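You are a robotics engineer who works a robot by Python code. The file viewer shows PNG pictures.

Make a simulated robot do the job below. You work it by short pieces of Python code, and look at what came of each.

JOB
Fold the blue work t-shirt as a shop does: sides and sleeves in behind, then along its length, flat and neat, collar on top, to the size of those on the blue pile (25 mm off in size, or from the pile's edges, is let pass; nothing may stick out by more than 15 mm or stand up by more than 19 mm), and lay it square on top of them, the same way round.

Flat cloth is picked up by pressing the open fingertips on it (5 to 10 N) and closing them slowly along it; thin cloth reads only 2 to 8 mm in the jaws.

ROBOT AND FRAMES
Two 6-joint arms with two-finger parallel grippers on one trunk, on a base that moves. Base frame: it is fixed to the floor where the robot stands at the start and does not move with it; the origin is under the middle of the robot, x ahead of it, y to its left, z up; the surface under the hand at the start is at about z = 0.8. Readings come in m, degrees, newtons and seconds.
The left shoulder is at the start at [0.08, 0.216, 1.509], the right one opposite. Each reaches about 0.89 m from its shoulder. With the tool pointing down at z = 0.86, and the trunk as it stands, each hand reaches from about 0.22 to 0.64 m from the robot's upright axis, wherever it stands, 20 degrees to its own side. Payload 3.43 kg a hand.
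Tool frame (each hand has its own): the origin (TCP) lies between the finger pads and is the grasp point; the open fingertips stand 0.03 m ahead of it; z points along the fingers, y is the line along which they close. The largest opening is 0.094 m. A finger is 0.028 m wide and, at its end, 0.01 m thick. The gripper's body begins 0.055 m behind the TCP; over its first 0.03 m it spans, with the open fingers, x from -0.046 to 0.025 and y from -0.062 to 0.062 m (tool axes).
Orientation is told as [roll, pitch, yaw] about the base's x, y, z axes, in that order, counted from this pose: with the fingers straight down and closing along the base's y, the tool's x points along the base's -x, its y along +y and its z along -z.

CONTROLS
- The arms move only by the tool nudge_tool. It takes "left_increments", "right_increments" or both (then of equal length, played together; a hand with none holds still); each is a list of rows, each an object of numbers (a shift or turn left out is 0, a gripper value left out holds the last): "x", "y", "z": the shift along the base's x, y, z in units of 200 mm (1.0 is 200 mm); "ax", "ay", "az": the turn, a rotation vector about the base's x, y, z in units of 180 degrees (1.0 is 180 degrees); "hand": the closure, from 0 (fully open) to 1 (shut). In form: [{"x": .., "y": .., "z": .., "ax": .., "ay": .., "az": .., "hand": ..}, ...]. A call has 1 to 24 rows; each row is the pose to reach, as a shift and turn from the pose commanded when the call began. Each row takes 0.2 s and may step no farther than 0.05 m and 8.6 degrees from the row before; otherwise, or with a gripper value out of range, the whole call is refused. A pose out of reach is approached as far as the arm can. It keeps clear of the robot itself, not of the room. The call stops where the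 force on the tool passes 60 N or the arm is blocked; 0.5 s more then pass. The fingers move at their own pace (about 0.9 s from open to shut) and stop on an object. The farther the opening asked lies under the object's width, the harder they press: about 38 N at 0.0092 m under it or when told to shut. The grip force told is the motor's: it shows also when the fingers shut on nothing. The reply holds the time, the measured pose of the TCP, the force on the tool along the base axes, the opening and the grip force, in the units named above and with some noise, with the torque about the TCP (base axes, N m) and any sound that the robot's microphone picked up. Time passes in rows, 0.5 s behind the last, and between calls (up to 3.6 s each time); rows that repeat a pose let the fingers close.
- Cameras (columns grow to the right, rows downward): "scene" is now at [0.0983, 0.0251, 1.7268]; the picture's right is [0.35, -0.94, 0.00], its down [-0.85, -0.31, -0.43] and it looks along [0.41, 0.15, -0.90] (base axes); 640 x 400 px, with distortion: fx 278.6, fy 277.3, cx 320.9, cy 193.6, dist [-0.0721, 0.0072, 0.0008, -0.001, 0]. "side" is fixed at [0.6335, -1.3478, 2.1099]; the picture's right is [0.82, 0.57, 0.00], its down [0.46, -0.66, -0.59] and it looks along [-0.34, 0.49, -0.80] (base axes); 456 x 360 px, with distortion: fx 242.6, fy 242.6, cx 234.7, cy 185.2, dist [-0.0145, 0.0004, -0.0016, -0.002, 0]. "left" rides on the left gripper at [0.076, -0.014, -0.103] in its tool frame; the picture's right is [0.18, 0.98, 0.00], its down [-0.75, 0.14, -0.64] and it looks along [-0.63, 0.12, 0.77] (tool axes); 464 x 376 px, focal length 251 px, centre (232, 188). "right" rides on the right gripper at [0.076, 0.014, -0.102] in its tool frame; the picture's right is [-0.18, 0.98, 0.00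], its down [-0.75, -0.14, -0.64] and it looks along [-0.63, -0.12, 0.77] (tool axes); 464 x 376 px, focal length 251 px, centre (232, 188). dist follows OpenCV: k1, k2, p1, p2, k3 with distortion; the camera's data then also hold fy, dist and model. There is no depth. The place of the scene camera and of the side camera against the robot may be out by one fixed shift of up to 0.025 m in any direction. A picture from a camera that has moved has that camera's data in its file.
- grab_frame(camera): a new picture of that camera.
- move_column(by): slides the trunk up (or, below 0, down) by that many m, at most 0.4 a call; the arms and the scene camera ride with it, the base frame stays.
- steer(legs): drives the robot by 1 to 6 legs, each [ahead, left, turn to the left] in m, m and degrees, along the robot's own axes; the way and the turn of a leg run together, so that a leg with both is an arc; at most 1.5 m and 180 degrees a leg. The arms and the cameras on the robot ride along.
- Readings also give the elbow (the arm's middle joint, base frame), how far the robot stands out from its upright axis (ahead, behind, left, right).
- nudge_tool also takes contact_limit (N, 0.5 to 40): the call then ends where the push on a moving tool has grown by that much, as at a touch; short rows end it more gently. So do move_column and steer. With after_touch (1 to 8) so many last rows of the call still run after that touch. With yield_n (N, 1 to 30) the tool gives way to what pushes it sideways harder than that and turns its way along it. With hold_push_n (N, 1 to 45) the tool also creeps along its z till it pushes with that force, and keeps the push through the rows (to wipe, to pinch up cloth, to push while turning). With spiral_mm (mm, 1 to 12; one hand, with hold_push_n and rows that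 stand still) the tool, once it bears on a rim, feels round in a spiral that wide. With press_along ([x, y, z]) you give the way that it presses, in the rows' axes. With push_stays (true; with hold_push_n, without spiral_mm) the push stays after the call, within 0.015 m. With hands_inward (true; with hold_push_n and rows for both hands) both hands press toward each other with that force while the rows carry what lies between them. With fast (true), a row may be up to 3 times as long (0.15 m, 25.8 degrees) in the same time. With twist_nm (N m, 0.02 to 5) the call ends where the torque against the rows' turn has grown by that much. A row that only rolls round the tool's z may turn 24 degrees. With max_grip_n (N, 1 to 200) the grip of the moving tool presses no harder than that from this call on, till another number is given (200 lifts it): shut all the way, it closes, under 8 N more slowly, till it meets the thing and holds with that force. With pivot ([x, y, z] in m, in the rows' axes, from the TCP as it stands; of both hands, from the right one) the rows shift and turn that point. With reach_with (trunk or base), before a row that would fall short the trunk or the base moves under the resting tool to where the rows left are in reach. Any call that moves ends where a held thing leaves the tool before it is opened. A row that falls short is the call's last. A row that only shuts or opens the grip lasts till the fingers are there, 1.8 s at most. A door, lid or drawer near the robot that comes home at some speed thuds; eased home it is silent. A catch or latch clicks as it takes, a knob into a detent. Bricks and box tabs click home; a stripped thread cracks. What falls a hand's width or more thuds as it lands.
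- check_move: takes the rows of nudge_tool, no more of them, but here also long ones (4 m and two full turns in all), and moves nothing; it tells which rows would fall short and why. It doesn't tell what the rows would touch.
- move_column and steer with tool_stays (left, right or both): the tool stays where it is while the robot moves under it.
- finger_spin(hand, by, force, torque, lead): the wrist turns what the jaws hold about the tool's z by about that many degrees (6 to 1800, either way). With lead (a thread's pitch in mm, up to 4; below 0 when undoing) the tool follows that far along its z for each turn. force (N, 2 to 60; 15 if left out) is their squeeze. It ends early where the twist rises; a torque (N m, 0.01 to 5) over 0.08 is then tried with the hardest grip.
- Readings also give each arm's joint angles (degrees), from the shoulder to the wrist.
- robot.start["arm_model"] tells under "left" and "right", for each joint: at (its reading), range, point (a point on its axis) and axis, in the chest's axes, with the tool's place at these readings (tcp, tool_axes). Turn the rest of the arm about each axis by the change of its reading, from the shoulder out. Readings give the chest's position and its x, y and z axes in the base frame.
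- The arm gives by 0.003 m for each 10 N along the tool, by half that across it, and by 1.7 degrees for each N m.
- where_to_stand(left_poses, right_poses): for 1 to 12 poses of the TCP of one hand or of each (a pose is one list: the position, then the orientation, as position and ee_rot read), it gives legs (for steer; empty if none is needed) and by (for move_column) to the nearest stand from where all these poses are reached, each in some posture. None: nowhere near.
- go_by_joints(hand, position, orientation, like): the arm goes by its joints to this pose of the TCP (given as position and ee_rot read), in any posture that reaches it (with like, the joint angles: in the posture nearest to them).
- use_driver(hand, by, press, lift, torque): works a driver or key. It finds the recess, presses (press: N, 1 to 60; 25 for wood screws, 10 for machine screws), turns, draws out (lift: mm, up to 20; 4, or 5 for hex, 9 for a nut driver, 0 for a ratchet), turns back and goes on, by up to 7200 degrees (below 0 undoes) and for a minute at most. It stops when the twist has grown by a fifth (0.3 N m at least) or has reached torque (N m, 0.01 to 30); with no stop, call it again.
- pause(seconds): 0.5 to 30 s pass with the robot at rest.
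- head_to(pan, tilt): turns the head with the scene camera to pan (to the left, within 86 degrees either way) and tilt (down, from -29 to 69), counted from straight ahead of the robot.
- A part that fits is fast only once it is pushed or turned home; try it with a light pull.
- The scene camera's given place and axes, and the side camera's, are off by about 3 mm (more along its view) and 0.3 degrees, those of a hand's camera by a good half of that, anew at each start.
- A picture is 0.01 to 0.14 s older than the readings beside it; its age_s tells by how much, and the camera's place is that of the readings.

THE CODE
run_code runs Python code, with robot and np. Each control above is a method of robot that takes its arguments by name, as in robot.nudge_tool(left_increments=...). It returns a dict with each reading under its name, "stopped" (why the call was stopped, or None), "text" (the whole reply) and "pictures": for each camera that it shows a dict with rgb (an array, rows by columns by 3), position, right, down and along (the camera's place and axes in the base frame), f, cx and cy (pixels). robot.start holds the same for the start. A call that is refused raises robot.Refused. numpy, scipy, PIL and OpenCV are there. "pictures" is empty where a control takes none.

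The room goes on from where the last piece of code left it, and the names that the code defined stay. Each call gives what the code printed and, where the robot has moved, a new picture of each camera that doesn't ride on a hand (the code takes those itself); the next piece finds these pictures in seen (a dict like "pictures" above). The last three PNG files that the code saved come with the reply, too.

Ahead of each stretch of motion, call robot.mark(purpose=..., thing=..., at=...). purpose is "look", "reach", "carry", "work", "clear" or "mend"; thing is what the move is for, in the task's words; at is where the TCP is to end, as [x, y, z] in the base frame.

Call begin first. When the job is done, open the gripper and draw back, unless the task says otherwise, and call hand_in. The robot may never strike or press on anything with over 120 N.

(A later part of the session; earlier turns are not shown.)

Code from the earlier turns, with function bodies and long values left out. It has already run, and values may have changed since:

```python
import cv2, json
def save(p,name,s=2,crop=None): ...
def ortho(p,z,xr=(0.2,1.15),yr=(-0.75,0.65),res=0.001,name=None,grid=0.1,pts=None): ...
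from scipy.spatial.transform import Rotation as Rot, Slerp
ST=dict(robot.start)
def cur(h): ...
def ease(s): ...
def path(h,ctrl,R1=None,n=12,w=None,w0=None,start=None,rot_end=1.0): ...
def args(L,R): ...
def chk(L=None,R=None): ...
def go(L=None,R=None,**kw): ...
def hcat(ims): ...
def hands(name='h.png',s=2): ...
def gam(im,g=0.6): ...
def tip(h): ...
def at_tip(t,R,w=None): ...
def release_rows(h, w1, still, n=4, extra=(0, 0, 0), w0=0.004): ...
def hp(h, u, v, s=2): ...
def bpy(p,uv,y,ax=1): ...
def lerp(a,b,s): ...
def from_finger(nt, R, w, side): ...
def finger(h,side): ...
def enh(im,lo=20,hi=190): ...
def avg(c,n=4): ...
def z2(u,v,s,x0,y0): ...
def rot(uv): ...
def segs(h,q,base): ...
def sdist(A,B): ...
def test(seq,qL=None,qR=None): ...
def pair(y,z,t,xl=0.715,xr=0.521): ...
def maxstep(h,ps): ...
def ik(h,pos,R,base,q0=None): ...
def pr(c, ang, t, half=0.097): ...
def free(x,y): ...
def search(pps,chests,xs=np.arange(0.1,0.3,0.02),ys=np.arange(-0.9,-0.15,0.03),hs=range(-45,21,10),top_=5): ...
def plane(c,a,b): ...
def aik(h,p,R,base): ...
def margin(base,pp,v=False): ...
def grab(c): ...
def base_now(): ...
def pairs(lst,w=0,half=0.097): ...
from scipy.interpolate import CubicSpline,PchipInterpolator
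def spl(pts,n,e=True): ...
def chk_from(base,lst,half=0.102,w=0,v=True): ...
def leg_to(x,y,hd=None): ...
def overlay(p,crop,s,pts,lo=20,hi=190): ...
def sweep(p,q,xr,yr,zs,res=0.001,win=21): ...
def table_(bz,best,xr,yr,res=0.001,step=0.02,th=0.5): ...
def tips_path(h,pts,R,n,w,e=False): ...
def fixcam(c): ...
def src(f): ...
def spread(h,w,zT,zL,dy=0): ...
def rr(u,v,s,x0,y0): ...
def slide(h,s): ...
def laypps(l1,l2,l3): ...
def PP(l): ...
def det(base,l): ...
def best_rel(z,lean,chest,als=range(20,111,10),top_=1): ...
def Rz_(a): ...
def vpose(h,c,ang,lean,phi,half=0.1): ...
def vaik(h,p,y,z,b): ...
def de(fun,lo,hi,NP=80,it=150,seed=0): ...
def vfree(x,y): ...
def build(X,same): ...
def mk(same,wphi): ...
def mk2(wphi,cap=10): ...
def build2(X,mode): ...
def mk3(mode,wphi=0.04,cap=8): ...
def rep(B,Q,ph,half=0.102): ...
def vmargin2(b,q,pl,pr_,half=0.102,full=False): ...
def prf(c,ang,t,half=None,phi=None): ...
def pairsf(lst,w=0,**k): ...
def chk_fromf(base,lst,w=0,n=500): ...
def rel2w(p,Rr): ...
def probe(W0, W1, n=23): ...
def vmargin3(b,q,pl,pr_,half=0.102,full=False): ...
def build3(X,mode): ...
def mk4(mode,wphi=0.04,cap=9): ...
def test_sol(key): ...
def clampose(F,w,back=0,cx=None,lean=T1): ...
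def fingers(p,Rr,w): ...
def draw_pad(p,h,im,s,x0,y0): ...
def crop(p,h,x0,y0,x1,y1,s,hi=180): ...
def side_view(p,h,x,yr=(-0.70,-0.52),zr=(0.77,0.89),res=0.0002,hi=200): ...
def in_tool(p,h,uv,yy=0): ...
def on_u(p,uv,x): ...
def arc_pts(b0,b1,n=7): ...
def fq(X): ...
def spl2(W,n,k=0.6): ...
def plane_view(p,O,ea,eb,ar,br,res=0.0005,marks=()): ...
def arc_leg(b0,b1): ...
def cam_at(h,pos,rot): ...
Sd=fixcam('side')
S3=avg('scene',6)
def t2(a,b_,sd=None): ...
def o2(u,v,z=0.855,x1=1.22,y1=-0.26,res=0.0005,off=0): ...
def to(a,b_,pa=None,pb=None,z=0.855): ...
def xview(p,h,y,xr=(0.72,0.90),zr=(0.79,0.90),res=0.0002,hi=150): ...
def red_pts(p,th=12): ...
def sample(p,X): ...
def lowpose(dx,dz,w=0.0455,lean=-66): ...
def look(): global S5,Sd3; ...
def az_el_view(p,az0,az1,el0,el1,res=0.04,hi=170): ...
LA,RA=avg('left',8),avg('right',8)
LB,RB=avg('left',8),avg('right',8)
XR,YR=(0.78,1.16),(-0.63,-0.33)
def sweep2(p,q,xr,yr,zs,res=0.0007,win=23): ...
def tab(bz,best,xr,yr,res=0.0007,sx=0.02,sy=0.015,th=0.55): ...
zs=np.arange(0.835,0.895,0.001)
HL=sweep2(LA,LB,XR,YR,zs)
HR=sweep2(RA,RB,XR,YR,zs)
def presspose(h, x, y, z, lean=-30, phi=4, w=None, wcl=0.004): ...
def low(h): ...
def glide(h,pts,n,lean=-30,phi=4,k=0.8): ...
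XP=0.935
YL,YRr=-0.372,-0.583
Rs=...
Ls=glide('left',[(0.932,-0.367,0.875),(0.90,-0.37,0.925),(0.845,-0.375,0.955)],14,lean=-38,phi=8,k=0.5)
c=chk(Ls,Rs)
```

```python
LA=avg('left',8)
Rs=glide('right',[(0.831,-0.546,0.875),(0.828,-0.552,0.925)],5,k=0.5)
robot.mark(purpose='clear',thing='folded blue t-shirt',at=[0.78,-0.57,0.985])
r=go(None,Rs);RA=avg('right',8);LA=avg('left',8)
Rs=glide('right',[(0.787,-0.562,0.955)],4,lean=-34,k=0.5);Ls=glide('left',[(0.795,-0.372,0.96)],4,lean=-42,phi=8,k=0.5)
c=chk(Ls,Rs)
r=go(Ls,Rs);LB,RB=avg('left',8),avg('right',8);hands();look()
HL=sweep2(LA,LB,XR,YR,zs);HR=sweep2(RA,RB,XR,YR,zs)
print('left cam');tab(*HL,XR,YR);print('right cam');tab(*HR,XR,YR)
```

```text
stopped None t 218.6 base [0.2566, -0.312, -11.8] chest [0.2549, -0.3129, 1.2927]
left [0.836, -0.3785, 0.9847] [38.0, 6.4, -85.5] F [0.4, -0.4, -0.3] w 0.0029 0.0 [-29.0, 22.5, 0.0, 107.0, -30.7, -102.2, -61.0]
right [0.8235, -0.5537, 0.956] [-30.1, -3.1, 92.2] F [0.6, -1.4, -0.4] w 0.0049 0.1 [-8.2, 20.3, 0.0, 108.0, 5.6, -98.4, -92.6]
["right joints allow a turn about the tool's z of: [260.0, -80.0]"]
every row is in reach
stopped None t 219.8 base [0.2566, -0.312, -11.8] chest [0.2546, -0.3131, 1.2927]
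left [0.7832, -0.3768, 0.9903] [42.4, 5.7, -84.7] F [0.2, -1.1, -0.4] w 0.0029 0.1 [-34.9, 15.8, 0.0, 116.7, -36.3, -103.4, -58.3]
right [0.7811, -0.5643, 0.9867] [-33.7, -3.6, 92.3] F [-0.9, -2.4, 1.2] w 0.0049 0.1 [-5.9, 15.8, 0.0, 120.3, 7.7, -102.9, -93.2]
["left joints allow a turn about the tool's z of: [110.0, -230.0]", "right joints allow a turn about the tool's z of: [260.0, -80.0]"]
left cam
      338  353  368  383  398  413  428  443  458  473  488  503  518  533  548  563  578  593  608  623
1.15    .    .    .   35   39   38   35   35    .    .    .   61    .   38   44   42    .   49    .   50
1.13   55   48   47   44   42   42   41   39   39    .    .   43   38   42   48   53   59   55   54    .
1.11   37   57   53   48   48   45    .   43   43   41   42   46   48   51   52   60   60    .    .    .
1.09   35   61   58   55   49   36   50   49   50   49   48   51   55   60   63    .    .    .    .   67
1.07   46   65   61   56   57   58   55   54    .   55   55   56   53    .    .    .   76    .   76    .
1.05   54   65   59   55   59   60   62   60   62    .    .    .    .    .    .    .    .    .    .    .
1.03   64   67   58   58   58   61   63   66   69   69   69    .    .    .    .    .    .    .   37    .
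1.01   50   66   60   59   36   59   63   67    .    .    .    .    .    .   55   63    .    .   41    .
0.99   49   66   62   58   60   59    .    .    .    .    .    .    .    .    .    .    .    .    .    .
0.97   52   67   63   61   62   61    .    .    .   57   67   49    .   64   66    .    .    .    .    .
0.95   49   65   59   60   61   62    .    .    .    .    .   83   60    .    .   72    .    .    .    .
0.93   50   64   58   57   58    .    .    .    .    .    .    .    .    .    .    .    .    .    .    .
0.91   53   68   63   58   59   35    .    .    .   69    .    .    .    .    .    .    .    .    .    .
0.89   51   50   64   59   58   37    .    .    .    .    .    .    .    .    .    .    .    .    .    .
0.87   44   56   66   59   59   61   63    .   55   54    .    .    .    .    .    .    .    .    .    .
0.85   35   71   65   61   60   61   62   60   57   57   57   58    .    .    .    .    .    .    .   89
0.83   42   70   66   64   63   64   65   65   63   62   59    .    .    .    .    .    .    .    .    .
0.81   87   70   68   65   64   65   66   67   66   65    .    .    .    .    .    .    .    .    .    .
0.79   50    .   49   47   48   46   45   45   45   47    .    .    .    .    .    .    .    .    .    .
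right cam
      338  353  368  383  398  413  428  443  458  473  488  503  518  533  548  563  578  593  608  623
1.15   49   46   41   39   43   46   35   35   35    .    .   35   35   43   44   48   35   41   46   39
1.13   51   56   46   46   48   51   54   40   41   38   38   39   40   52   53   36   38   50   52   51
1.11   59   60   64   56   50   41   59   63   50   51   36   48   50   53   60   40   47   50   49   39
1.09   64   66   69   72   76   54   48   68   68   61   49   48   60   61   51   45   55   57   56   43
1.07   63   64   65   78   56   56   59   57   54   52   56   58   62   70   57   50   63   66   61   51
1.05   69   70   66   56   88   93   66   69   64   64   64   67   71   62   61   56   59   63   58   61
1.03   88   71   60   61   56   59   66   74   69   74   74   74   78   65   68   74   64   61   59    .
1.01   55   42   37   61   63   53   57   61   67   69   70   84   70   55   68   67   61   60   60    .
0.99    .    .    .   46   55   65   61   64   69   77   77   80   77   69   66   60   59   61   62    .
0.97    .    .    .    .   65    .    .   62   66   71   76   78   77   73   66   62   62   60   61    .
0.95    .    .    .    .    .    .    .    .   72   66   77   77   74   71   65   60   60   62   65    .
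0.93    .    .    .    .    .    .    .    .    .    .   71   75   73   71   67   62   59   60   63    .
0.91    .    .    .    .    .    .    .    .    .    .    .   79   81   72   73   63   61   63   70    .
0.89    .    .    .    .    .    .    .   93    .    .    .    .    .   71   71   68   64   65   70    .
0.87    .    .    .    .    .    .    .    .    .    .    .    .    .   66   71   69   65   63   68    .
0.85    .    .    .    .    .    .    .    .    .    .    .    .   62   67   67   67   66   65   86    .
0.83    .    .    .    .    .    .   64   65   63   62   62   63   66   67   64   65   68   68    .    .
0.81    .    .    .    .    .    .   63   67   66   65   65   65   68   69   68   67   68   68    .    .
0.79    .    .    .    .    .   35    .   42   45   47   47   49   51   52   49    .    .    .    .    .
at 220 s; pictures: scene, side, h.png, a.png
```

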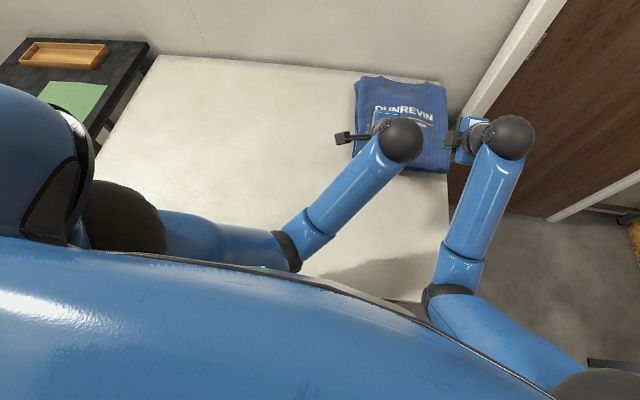

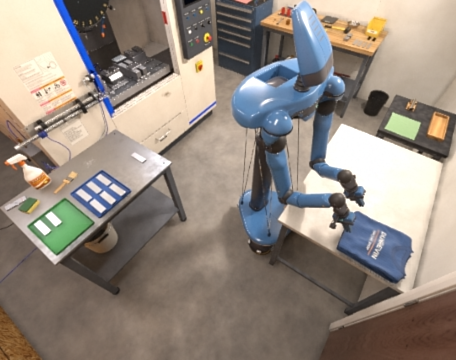

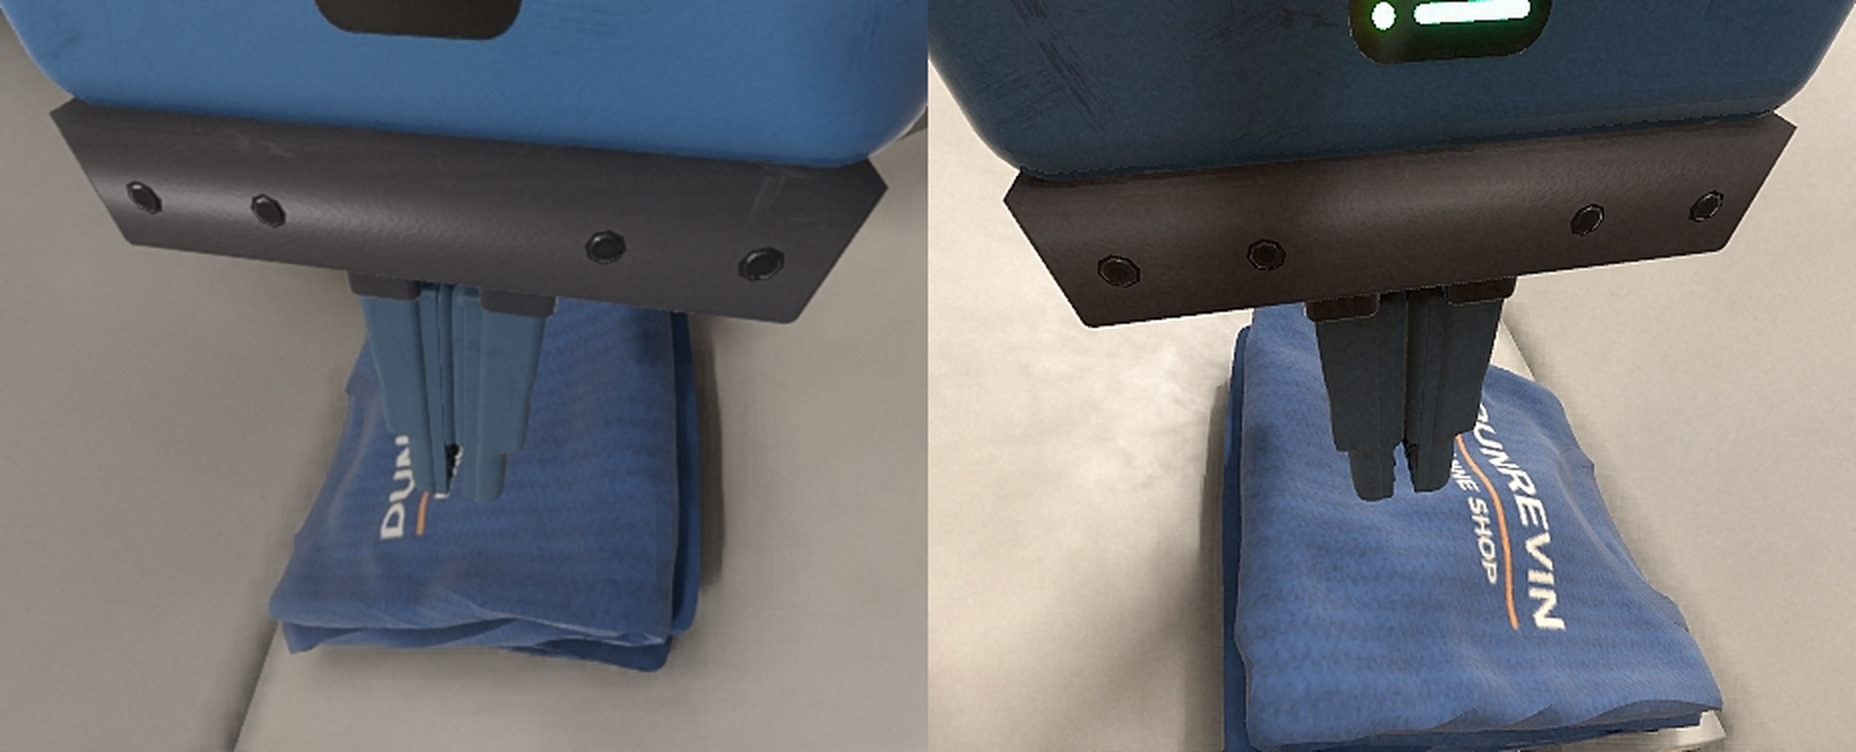

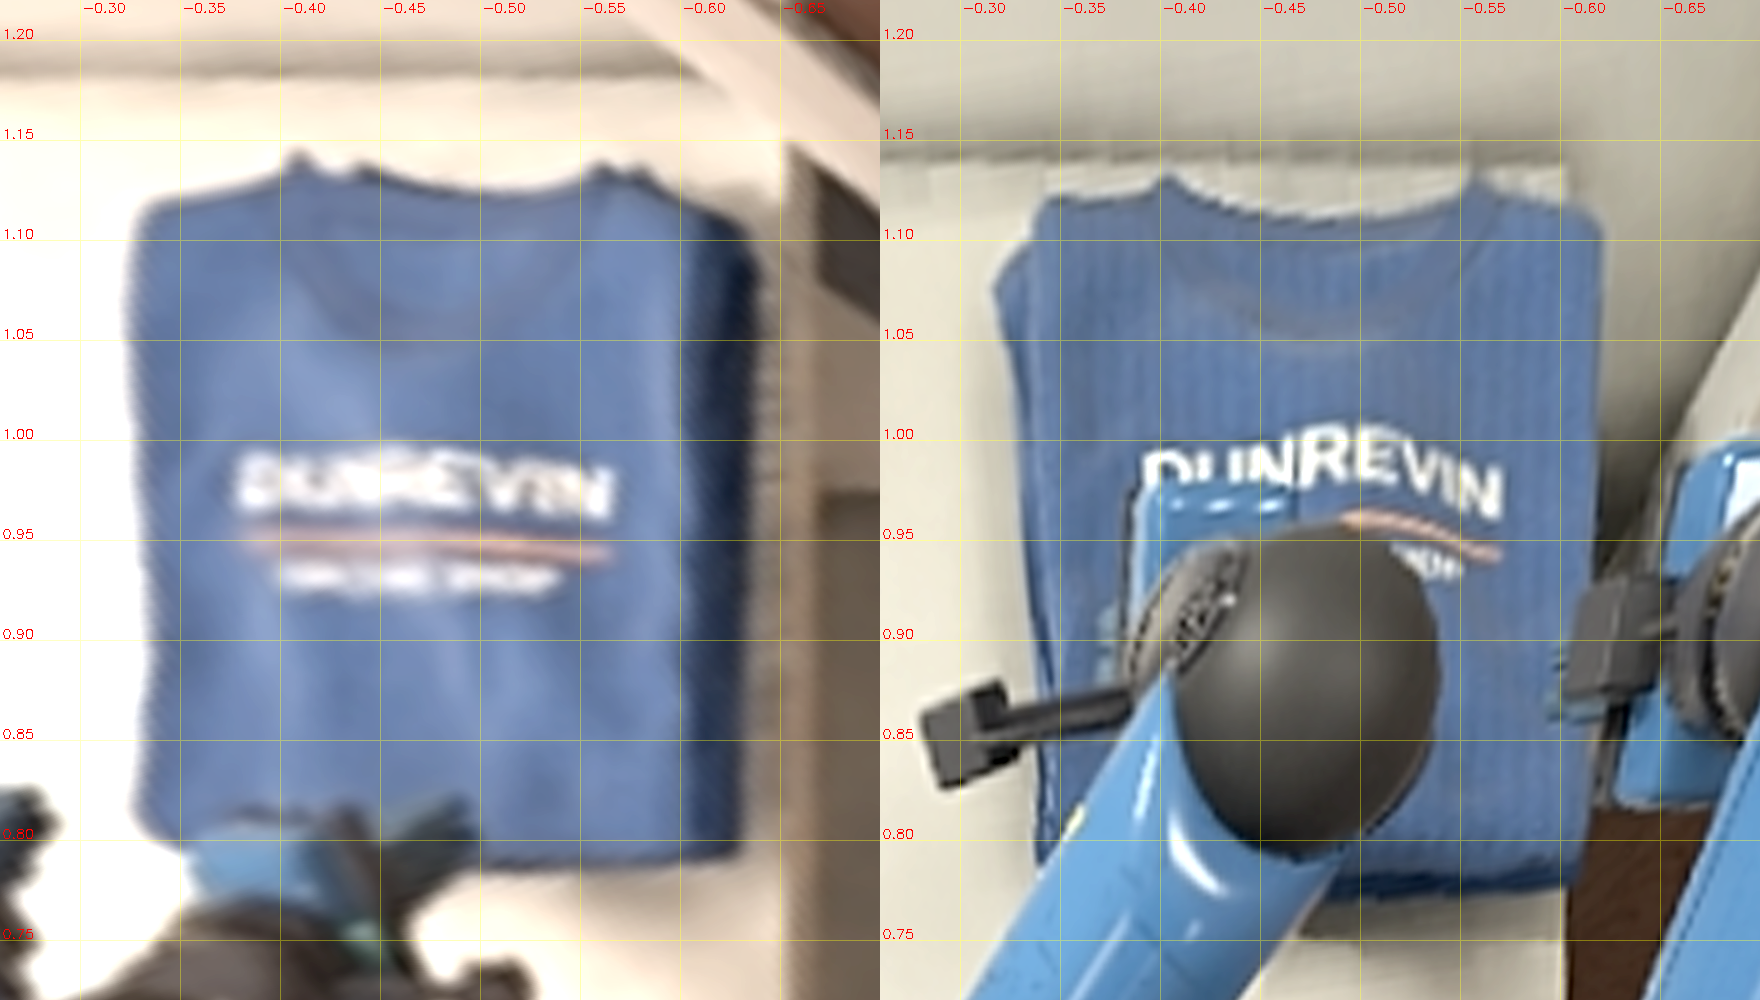

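```python
Rs=glide('right',[(0.88,-0.53,0.94),(0.95,-0.505,0.905),(0.963,-0.501,0.878),(0.964,-0.501,0.8485)],14,k=0.7)
pL,RL=cur('left')
Ls=path('left',[pL+[-0.06,0.10,0.01]],RL,n=14,w=None)
print(maxstep('left',Ls),maxstep('right',Rs));c=chk(Ls,Rs)
if 'fall short' not in c['text']:
    robot.mark(purpose='work',thing='ridge on the folded blue t-shirt',at=[float(v) for v in Rs[-1][0]])
    r=go(Ls,Rs);hands();look();print(low('left'),low('right'))
```

```text
(np.float64(0.0104), np.float64(0.0)) (np.float64(0.0219), np.float64(0.42))
every row is in reach
stopped None t 223.5 base [0.2566, -0.312, -11.8] chest [0.2547, -0.3128, 1.2927]
left [0.7237, -0.2764, 1.0002] [42.3, 5.7, -84.7] F [0.9, -1.2, -0.4] w 0.0029 0.0 [-29.7, 1.8, 0.0, 138.2, -34.5, -107.5, -65.8]
right [0.9607, -0.5028, 0.8823] [-30.0, -3.2, 91.9] F [-0.2, -1.1, 2.0] w 0.0032 0.0 [-14.2, 37.9, 0.0, 64.2, 2.6, -72.0, -88.7]
["left joints allow a turn about the tool's z of: [100.0, -230.0]", "right joints allow a turn about the tool's z of: [260.0, -80.0]"]
[ 0.73509722 -0.27236081  0.97045289] [ 0.96559256 -0.50086267  0.85056879]
at 224 s; pictures: scene, side, h.png, a.png
```

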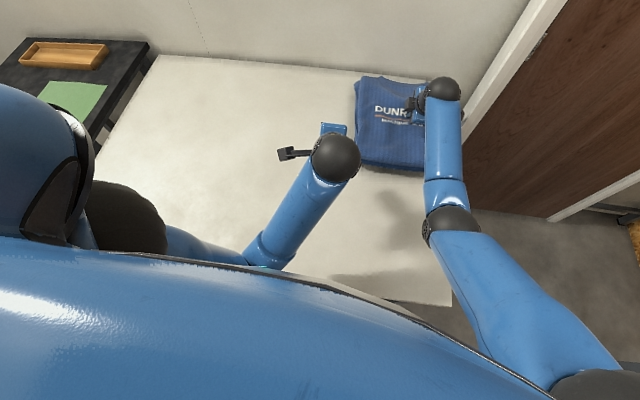

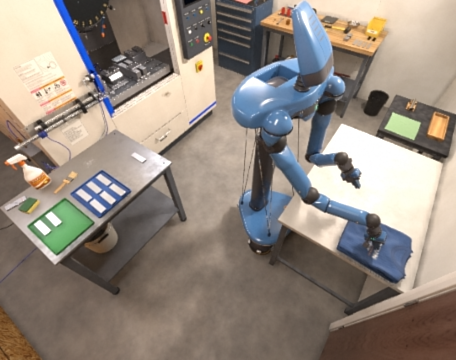

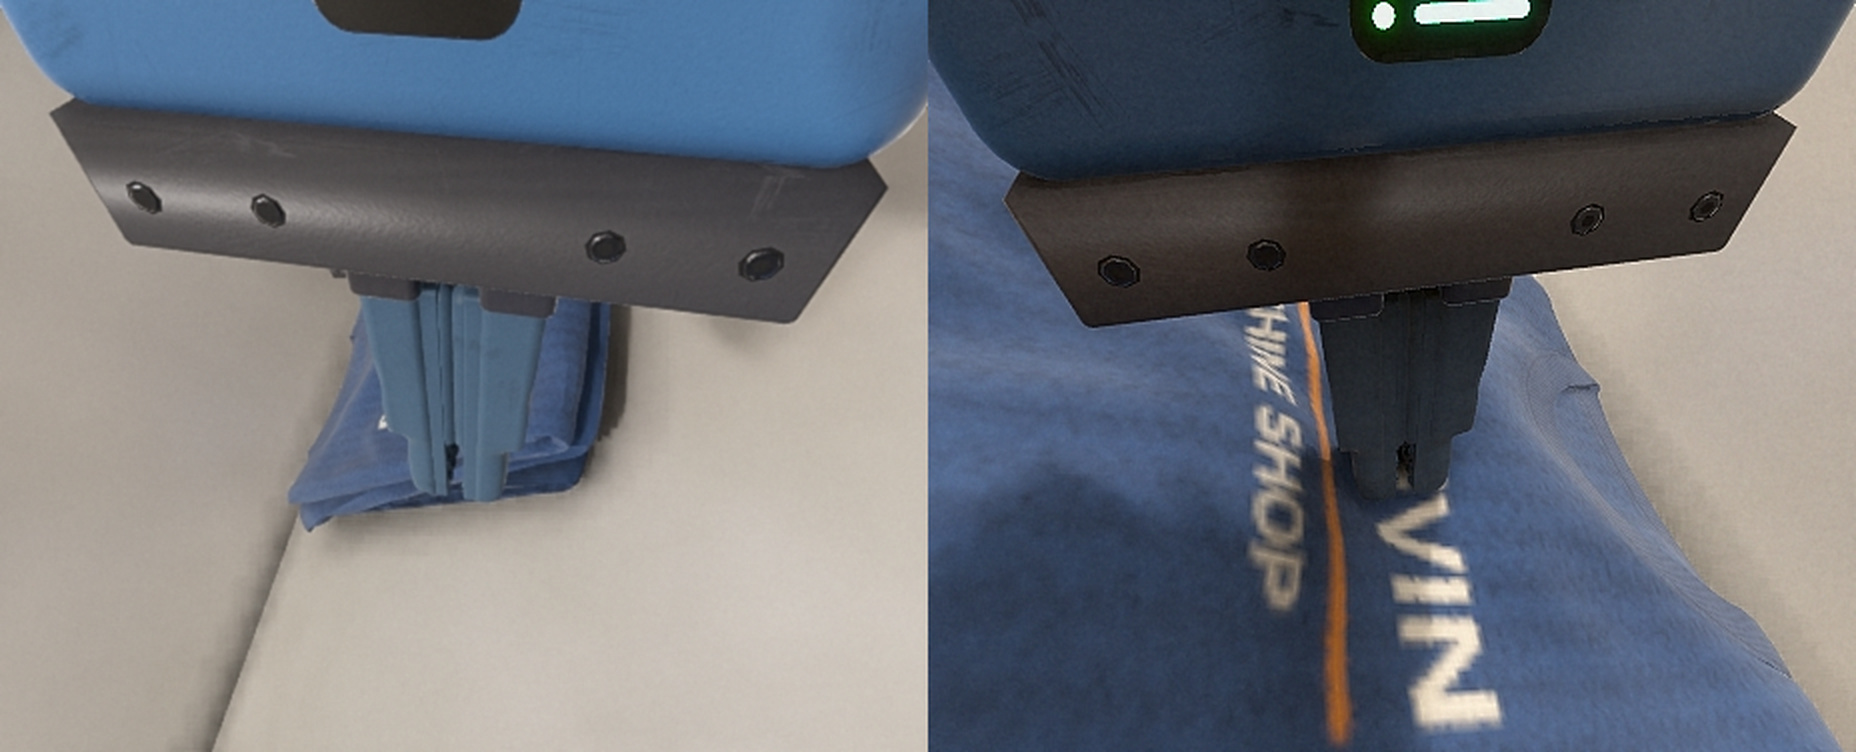

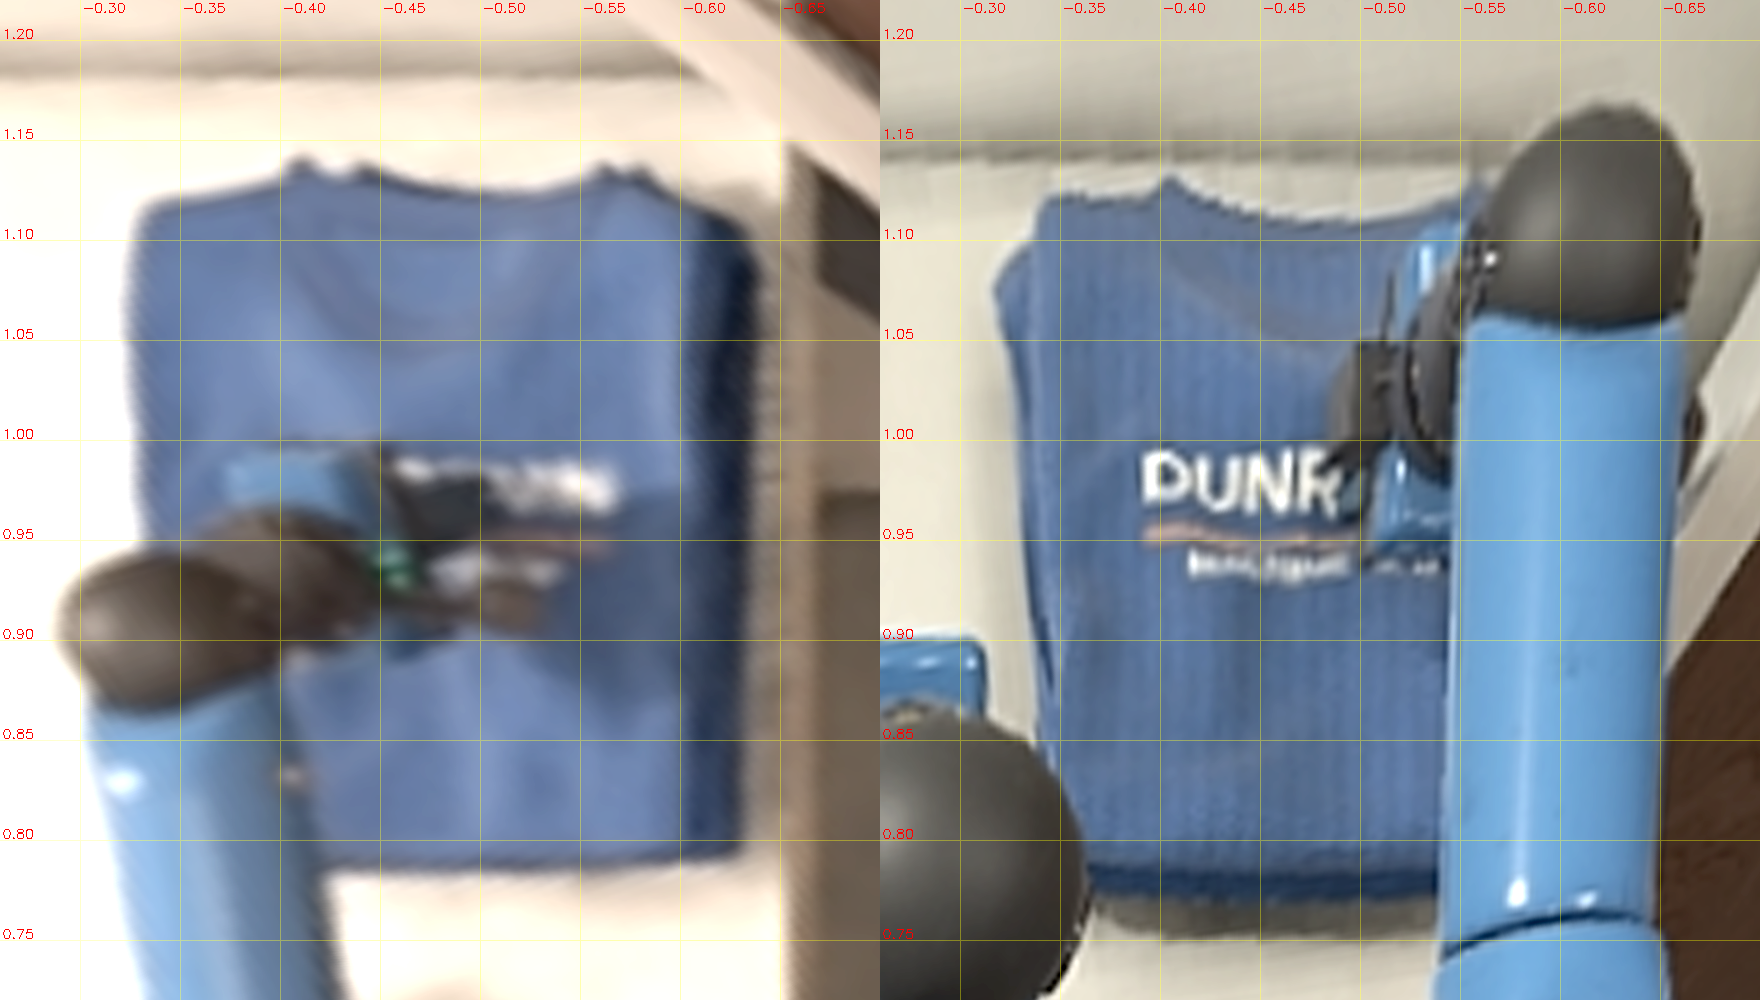

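```python
Rs=glide('right',[(0.963,-0.502,0.872),(0.952,-0.508,0.889),(0.918,-0.525,0.889),(0.907,-0.530,0.872),(0.906,-0.530,0.8485)],11,k=0.4)
Rs+=[Rs[-1]]
print(maxstep('right',Rs));c=chk(None,Rs)
robot.mark(purpose='work',thing='ridge on the folded blue t-shirt',at=[float(v) for v in Rs[-1][0]])
r=go(None,Rs)
Rs=glide('right',[(0.905,-0.531,0.875),(0.893,-0.55,0.93)],5,k=0.5)
robot.mark(purpose='clear',thing='folded blue t-shirt',at=[0.83,-0.58,0.985])
r=go(None,Rs);RA=avg('right',8)
Rs=glide('right',[(0.84,-0.575,0.955)],4,lean=-32,k=0.5)
r=go(None,Rs);RB=avg('right',8);hands();look()
HR=sweep2(RA,RB,XR,YR,zs);print('right cam');tab(*HR,XR,YR)
```

```text
(np.float64(0.0141), np.float64(0.04))
every row is in reach
stopped None t 226.4 base [0.2566, -0.312, -11.8] chest [0.2544, -0.3128, 1.2928]
left [0.7235, -0.2765, 1.0004] [42.3, 5.7, -84.7] F [0.7, -1.2, -0.2] w 0.0029 0.1 [-29.7, 1.8, 0.0, 138.2, -34.5, -107.5, -65.8]
right [0.9005, -0.5318, 0.8803] [-30.0, -3.2, 91.8] F [-2.0, -0.7, 4.3] w 0.0035 0.1 [-11.3, 27.0, 0.0, 82.4, 4.0, -79.5, -91.2]
["right joints allow a turn about the tool's z of: [260.0, -80.0]"]
stopped None t 227.7 base [0.2566, -0.312, -11.8] chest [0.2548, -0.313, 1.2927]
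left [0.7238, -0.2766, 1.0003] [42.3, 5.7, -84.7] F [0.9, -1.2, -0.3] w 0.0029 0.1 [-29.7, 1.8, 0.0, 138.2, -34.5, -107.5, -65.8]
right [0.8876, -0.5527, 0.9606] [-30.1, -3.7, 92.3] F [-0.4, -0.5, 0.2] w 0.0035 0.2 [-8.6, 29.5, 0.0, 93.5, 6.0, -93.3, -92.6]
["right joints allow a turn about the tool's z of: [260.0, -80.0]"]
stopped None t 228.9 base [0.2566, -0.312, -11.8] chest [0.2546, -0.3131, 1.2927]
left [0.7237, -0.2766, 1.0003] [42.3, 5.7, -84.7] F [1.2, -1.2, -0.3] w 0.0029 0.0 [-29.7, 1.8, 0.0, 138.2, -34.5, -107.5, -65.8]
right [0.8339, -0.5771, 0.9864] [-32.2, -3.4, 92.0] F [0.4, -1.9, -0.3] w 0.0035 0.1 [-5.1, 23.4, 0.0, 108.5, 7.6, -100.2, -94.2]
["right joints allow a turn about the tool's z of: [260.0, -70.0]"]
right cam
      338  353  368  383  398  413  428  443  458  473  488  503  518  533  548  563  578  593  608  623
1.15   49   35   45   38   42   47   35   36    .   42    .   69    .    .   48   50    .    .   39    .
1.13   52   57   46   55   50   53   57   40   38   39   37   38   39   42   52   56    .   56   48    .
1.11   59   61   62   70   68   78   64   51   49   50   49   48   49   50   56   61   61   62   54    .
1.09    .   66   73   39   58   56   89   55   52   51   52   52   55   61   61   61   63   64   59    .
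1.07    .    .    .   83   59   58   61   61   57   53   55   57   60   59   60   60   60   62   64    .
1.05    .    .    .    .    .    .   69   62   60   61   62   63   63   63   61   58   57   61   64    .
1.03    .    .    .    .    .    .    .   83   67   67   69   69   67   64   59   57   57   60   64    .
1.01    .    .    .    .    .    .    .    .    .   61   73   73   69   66   58   56   56   59   63    .
0.99    .    .    .    .    .   57   50    .    .    .    .   73   69   62   58   56   56   58    .    .
0.97   66   64    .   55    .   73    .    .    .    .    .    .   64   62   58   56   57   59    .    .
0.95    .    .    .    .    .    .    .    .    .    .    .    .   63   64   60   57   57   60    .    .
0.93    .    .    .    .    .    .    .    .    .    .    .    .   62   64   61   56   57   58    .    .
0.91    .    .    .    .    .    .    .    .    .   71    .   73    .   59   58   58   59   62    .    .
0.89    .    .    .    .    .    .    .    .    .    .    .   59   59   61   62   63   63   65    .    .
0.87    .    .    .    .    .   58   63   60   55   54   55   57   62   65   67   65   63   62    .    .
0.85    .    .    .    .    .    .   59   60   56   55   56   58   64   66   65   64   64    .    .    .
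0.83    .    .    .    .    .    .    .    .   62   60   59   62   65   67   64   64   66    .    .    .
0.81    .    .    .    .    .    .    .    .   65   64   64   65   67   68   67   67    .    .    .    .
0.79    .    .    .    .    .    .    .   35   35   36   36   35    .    .    .    .    .    .    .    .
at 229 s; pictures: scene, side, h.png, a.png
```

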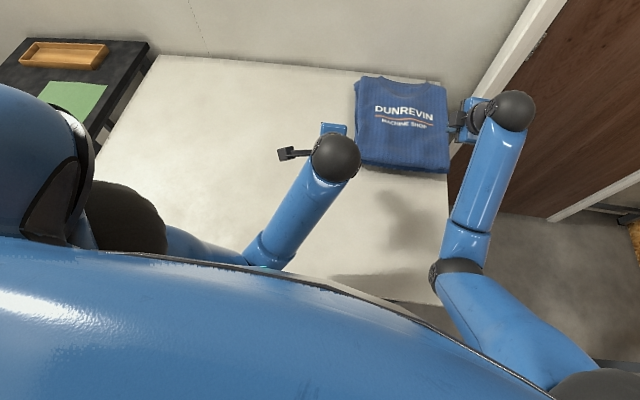

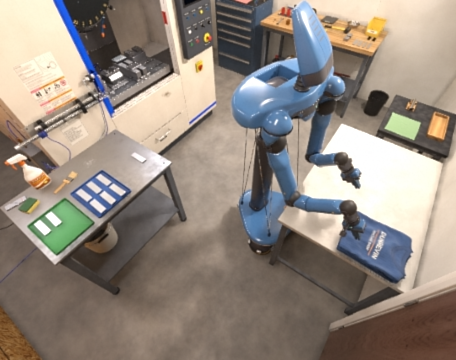

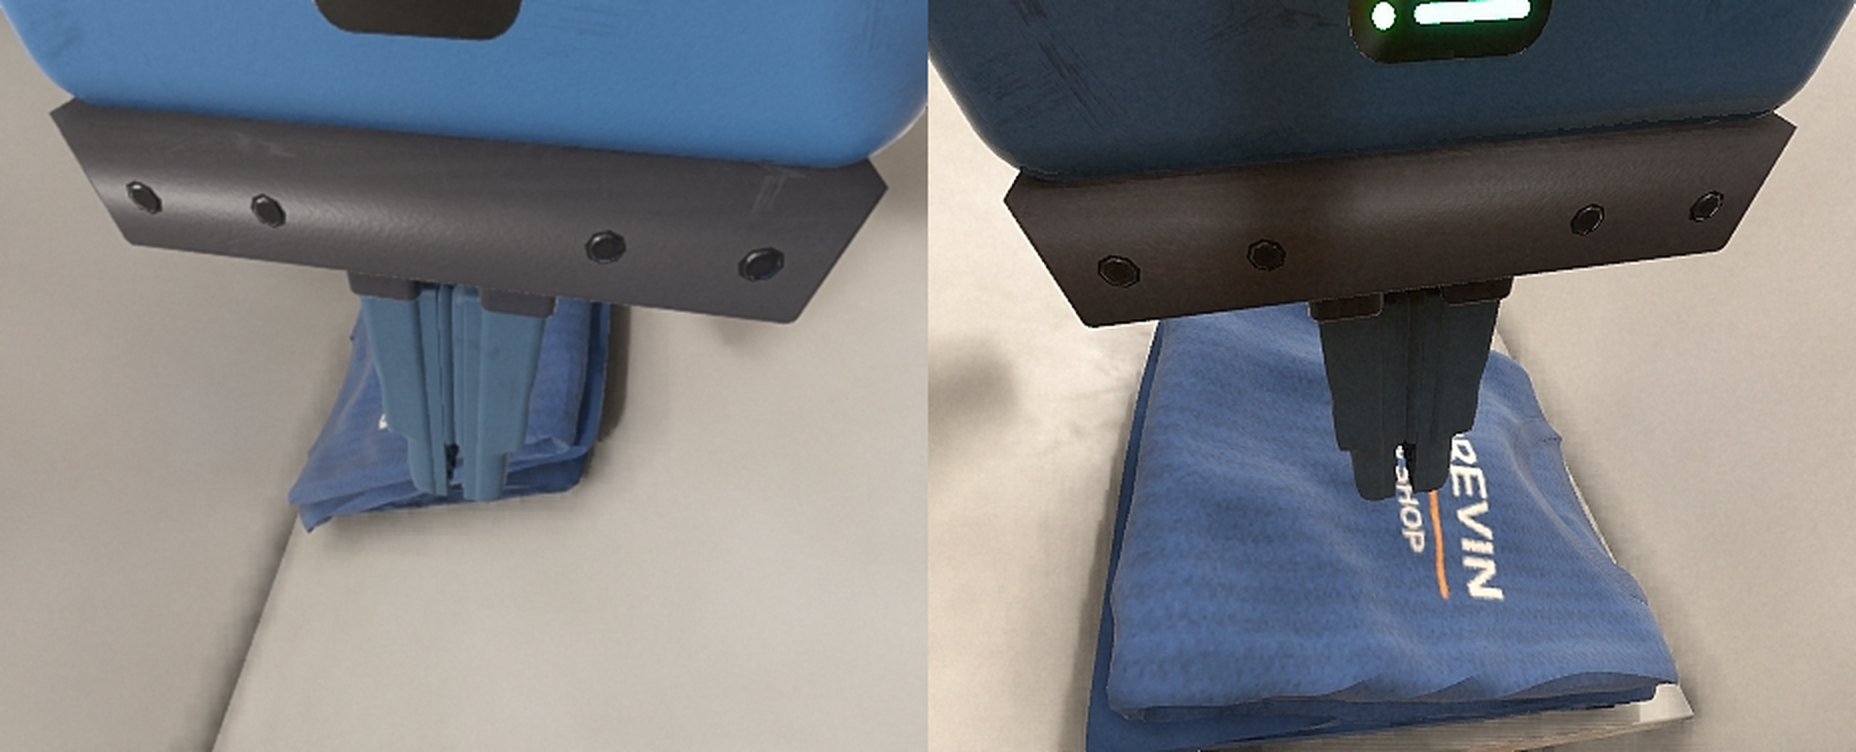

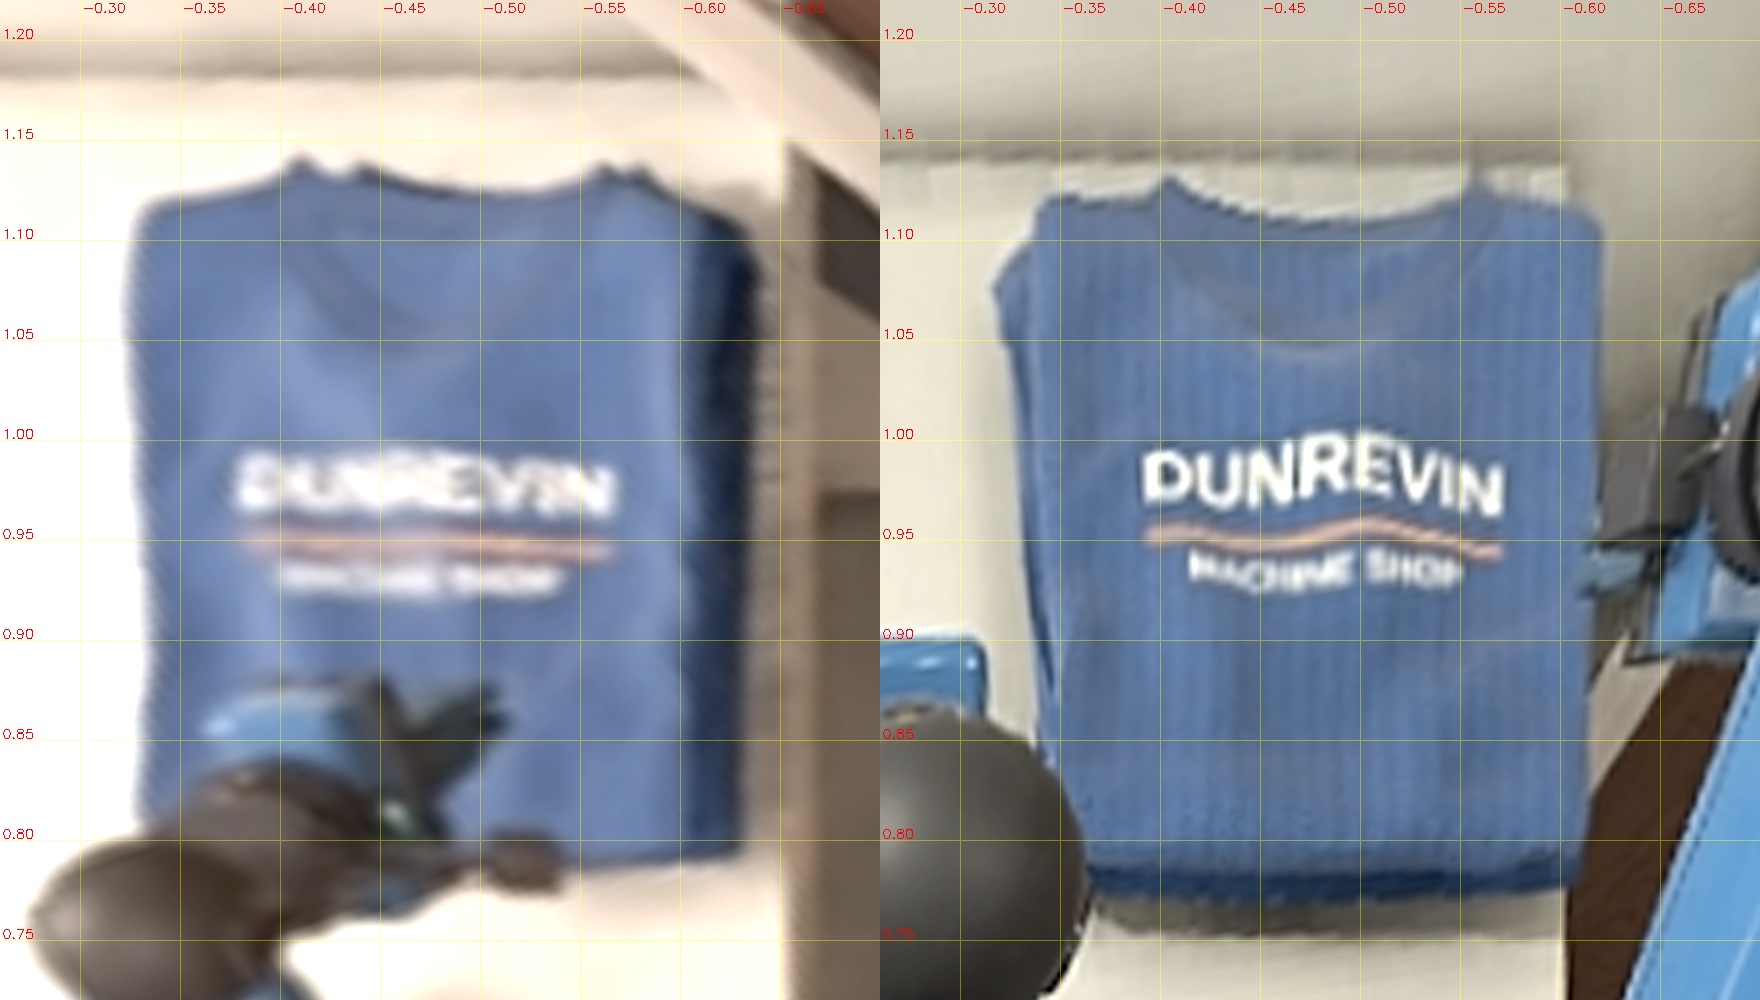

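```python
S5=avg('scene',12);S5['position']=S5['position']+np.array([0.002,-0.003,0])
L=avg('left',8)
xr,yr=(0.78,1.16),(-0.40,-0.29)
ims=[gam(enh(ortho(p,z,xr,yr,0.0004,grid=0.02),10,210),0.75) for p,z in((S3,0.838),(S5,0.842),(LA,0.842),(LB,0.842),(L,0.842),(Sd,0.835))]
save(hcat(ims),'a.png',1)
print([np.round(p['position'],3) for p in(S5,LA,LB,L)])
Li=L['rgb'][::-1,::-1];save(gam(enh(Li[160:290,130:320],10,190),0.75),'l.png',8)
Li=LA['rgb'][::-1,::-1];save(gam(enh(Li[240:360,115:290],10,190),0.75),'q.png',9)
```

```text
[array([ 0.35 , -0.316,  1.511]), array([ 0.757, -0.317,  1.065]), array([ 0.698, -0.315,  1.064]), array([ 0.639, -0.215,  1.074])]
at 229 s; pictures: a.png, l.png, q.png
```

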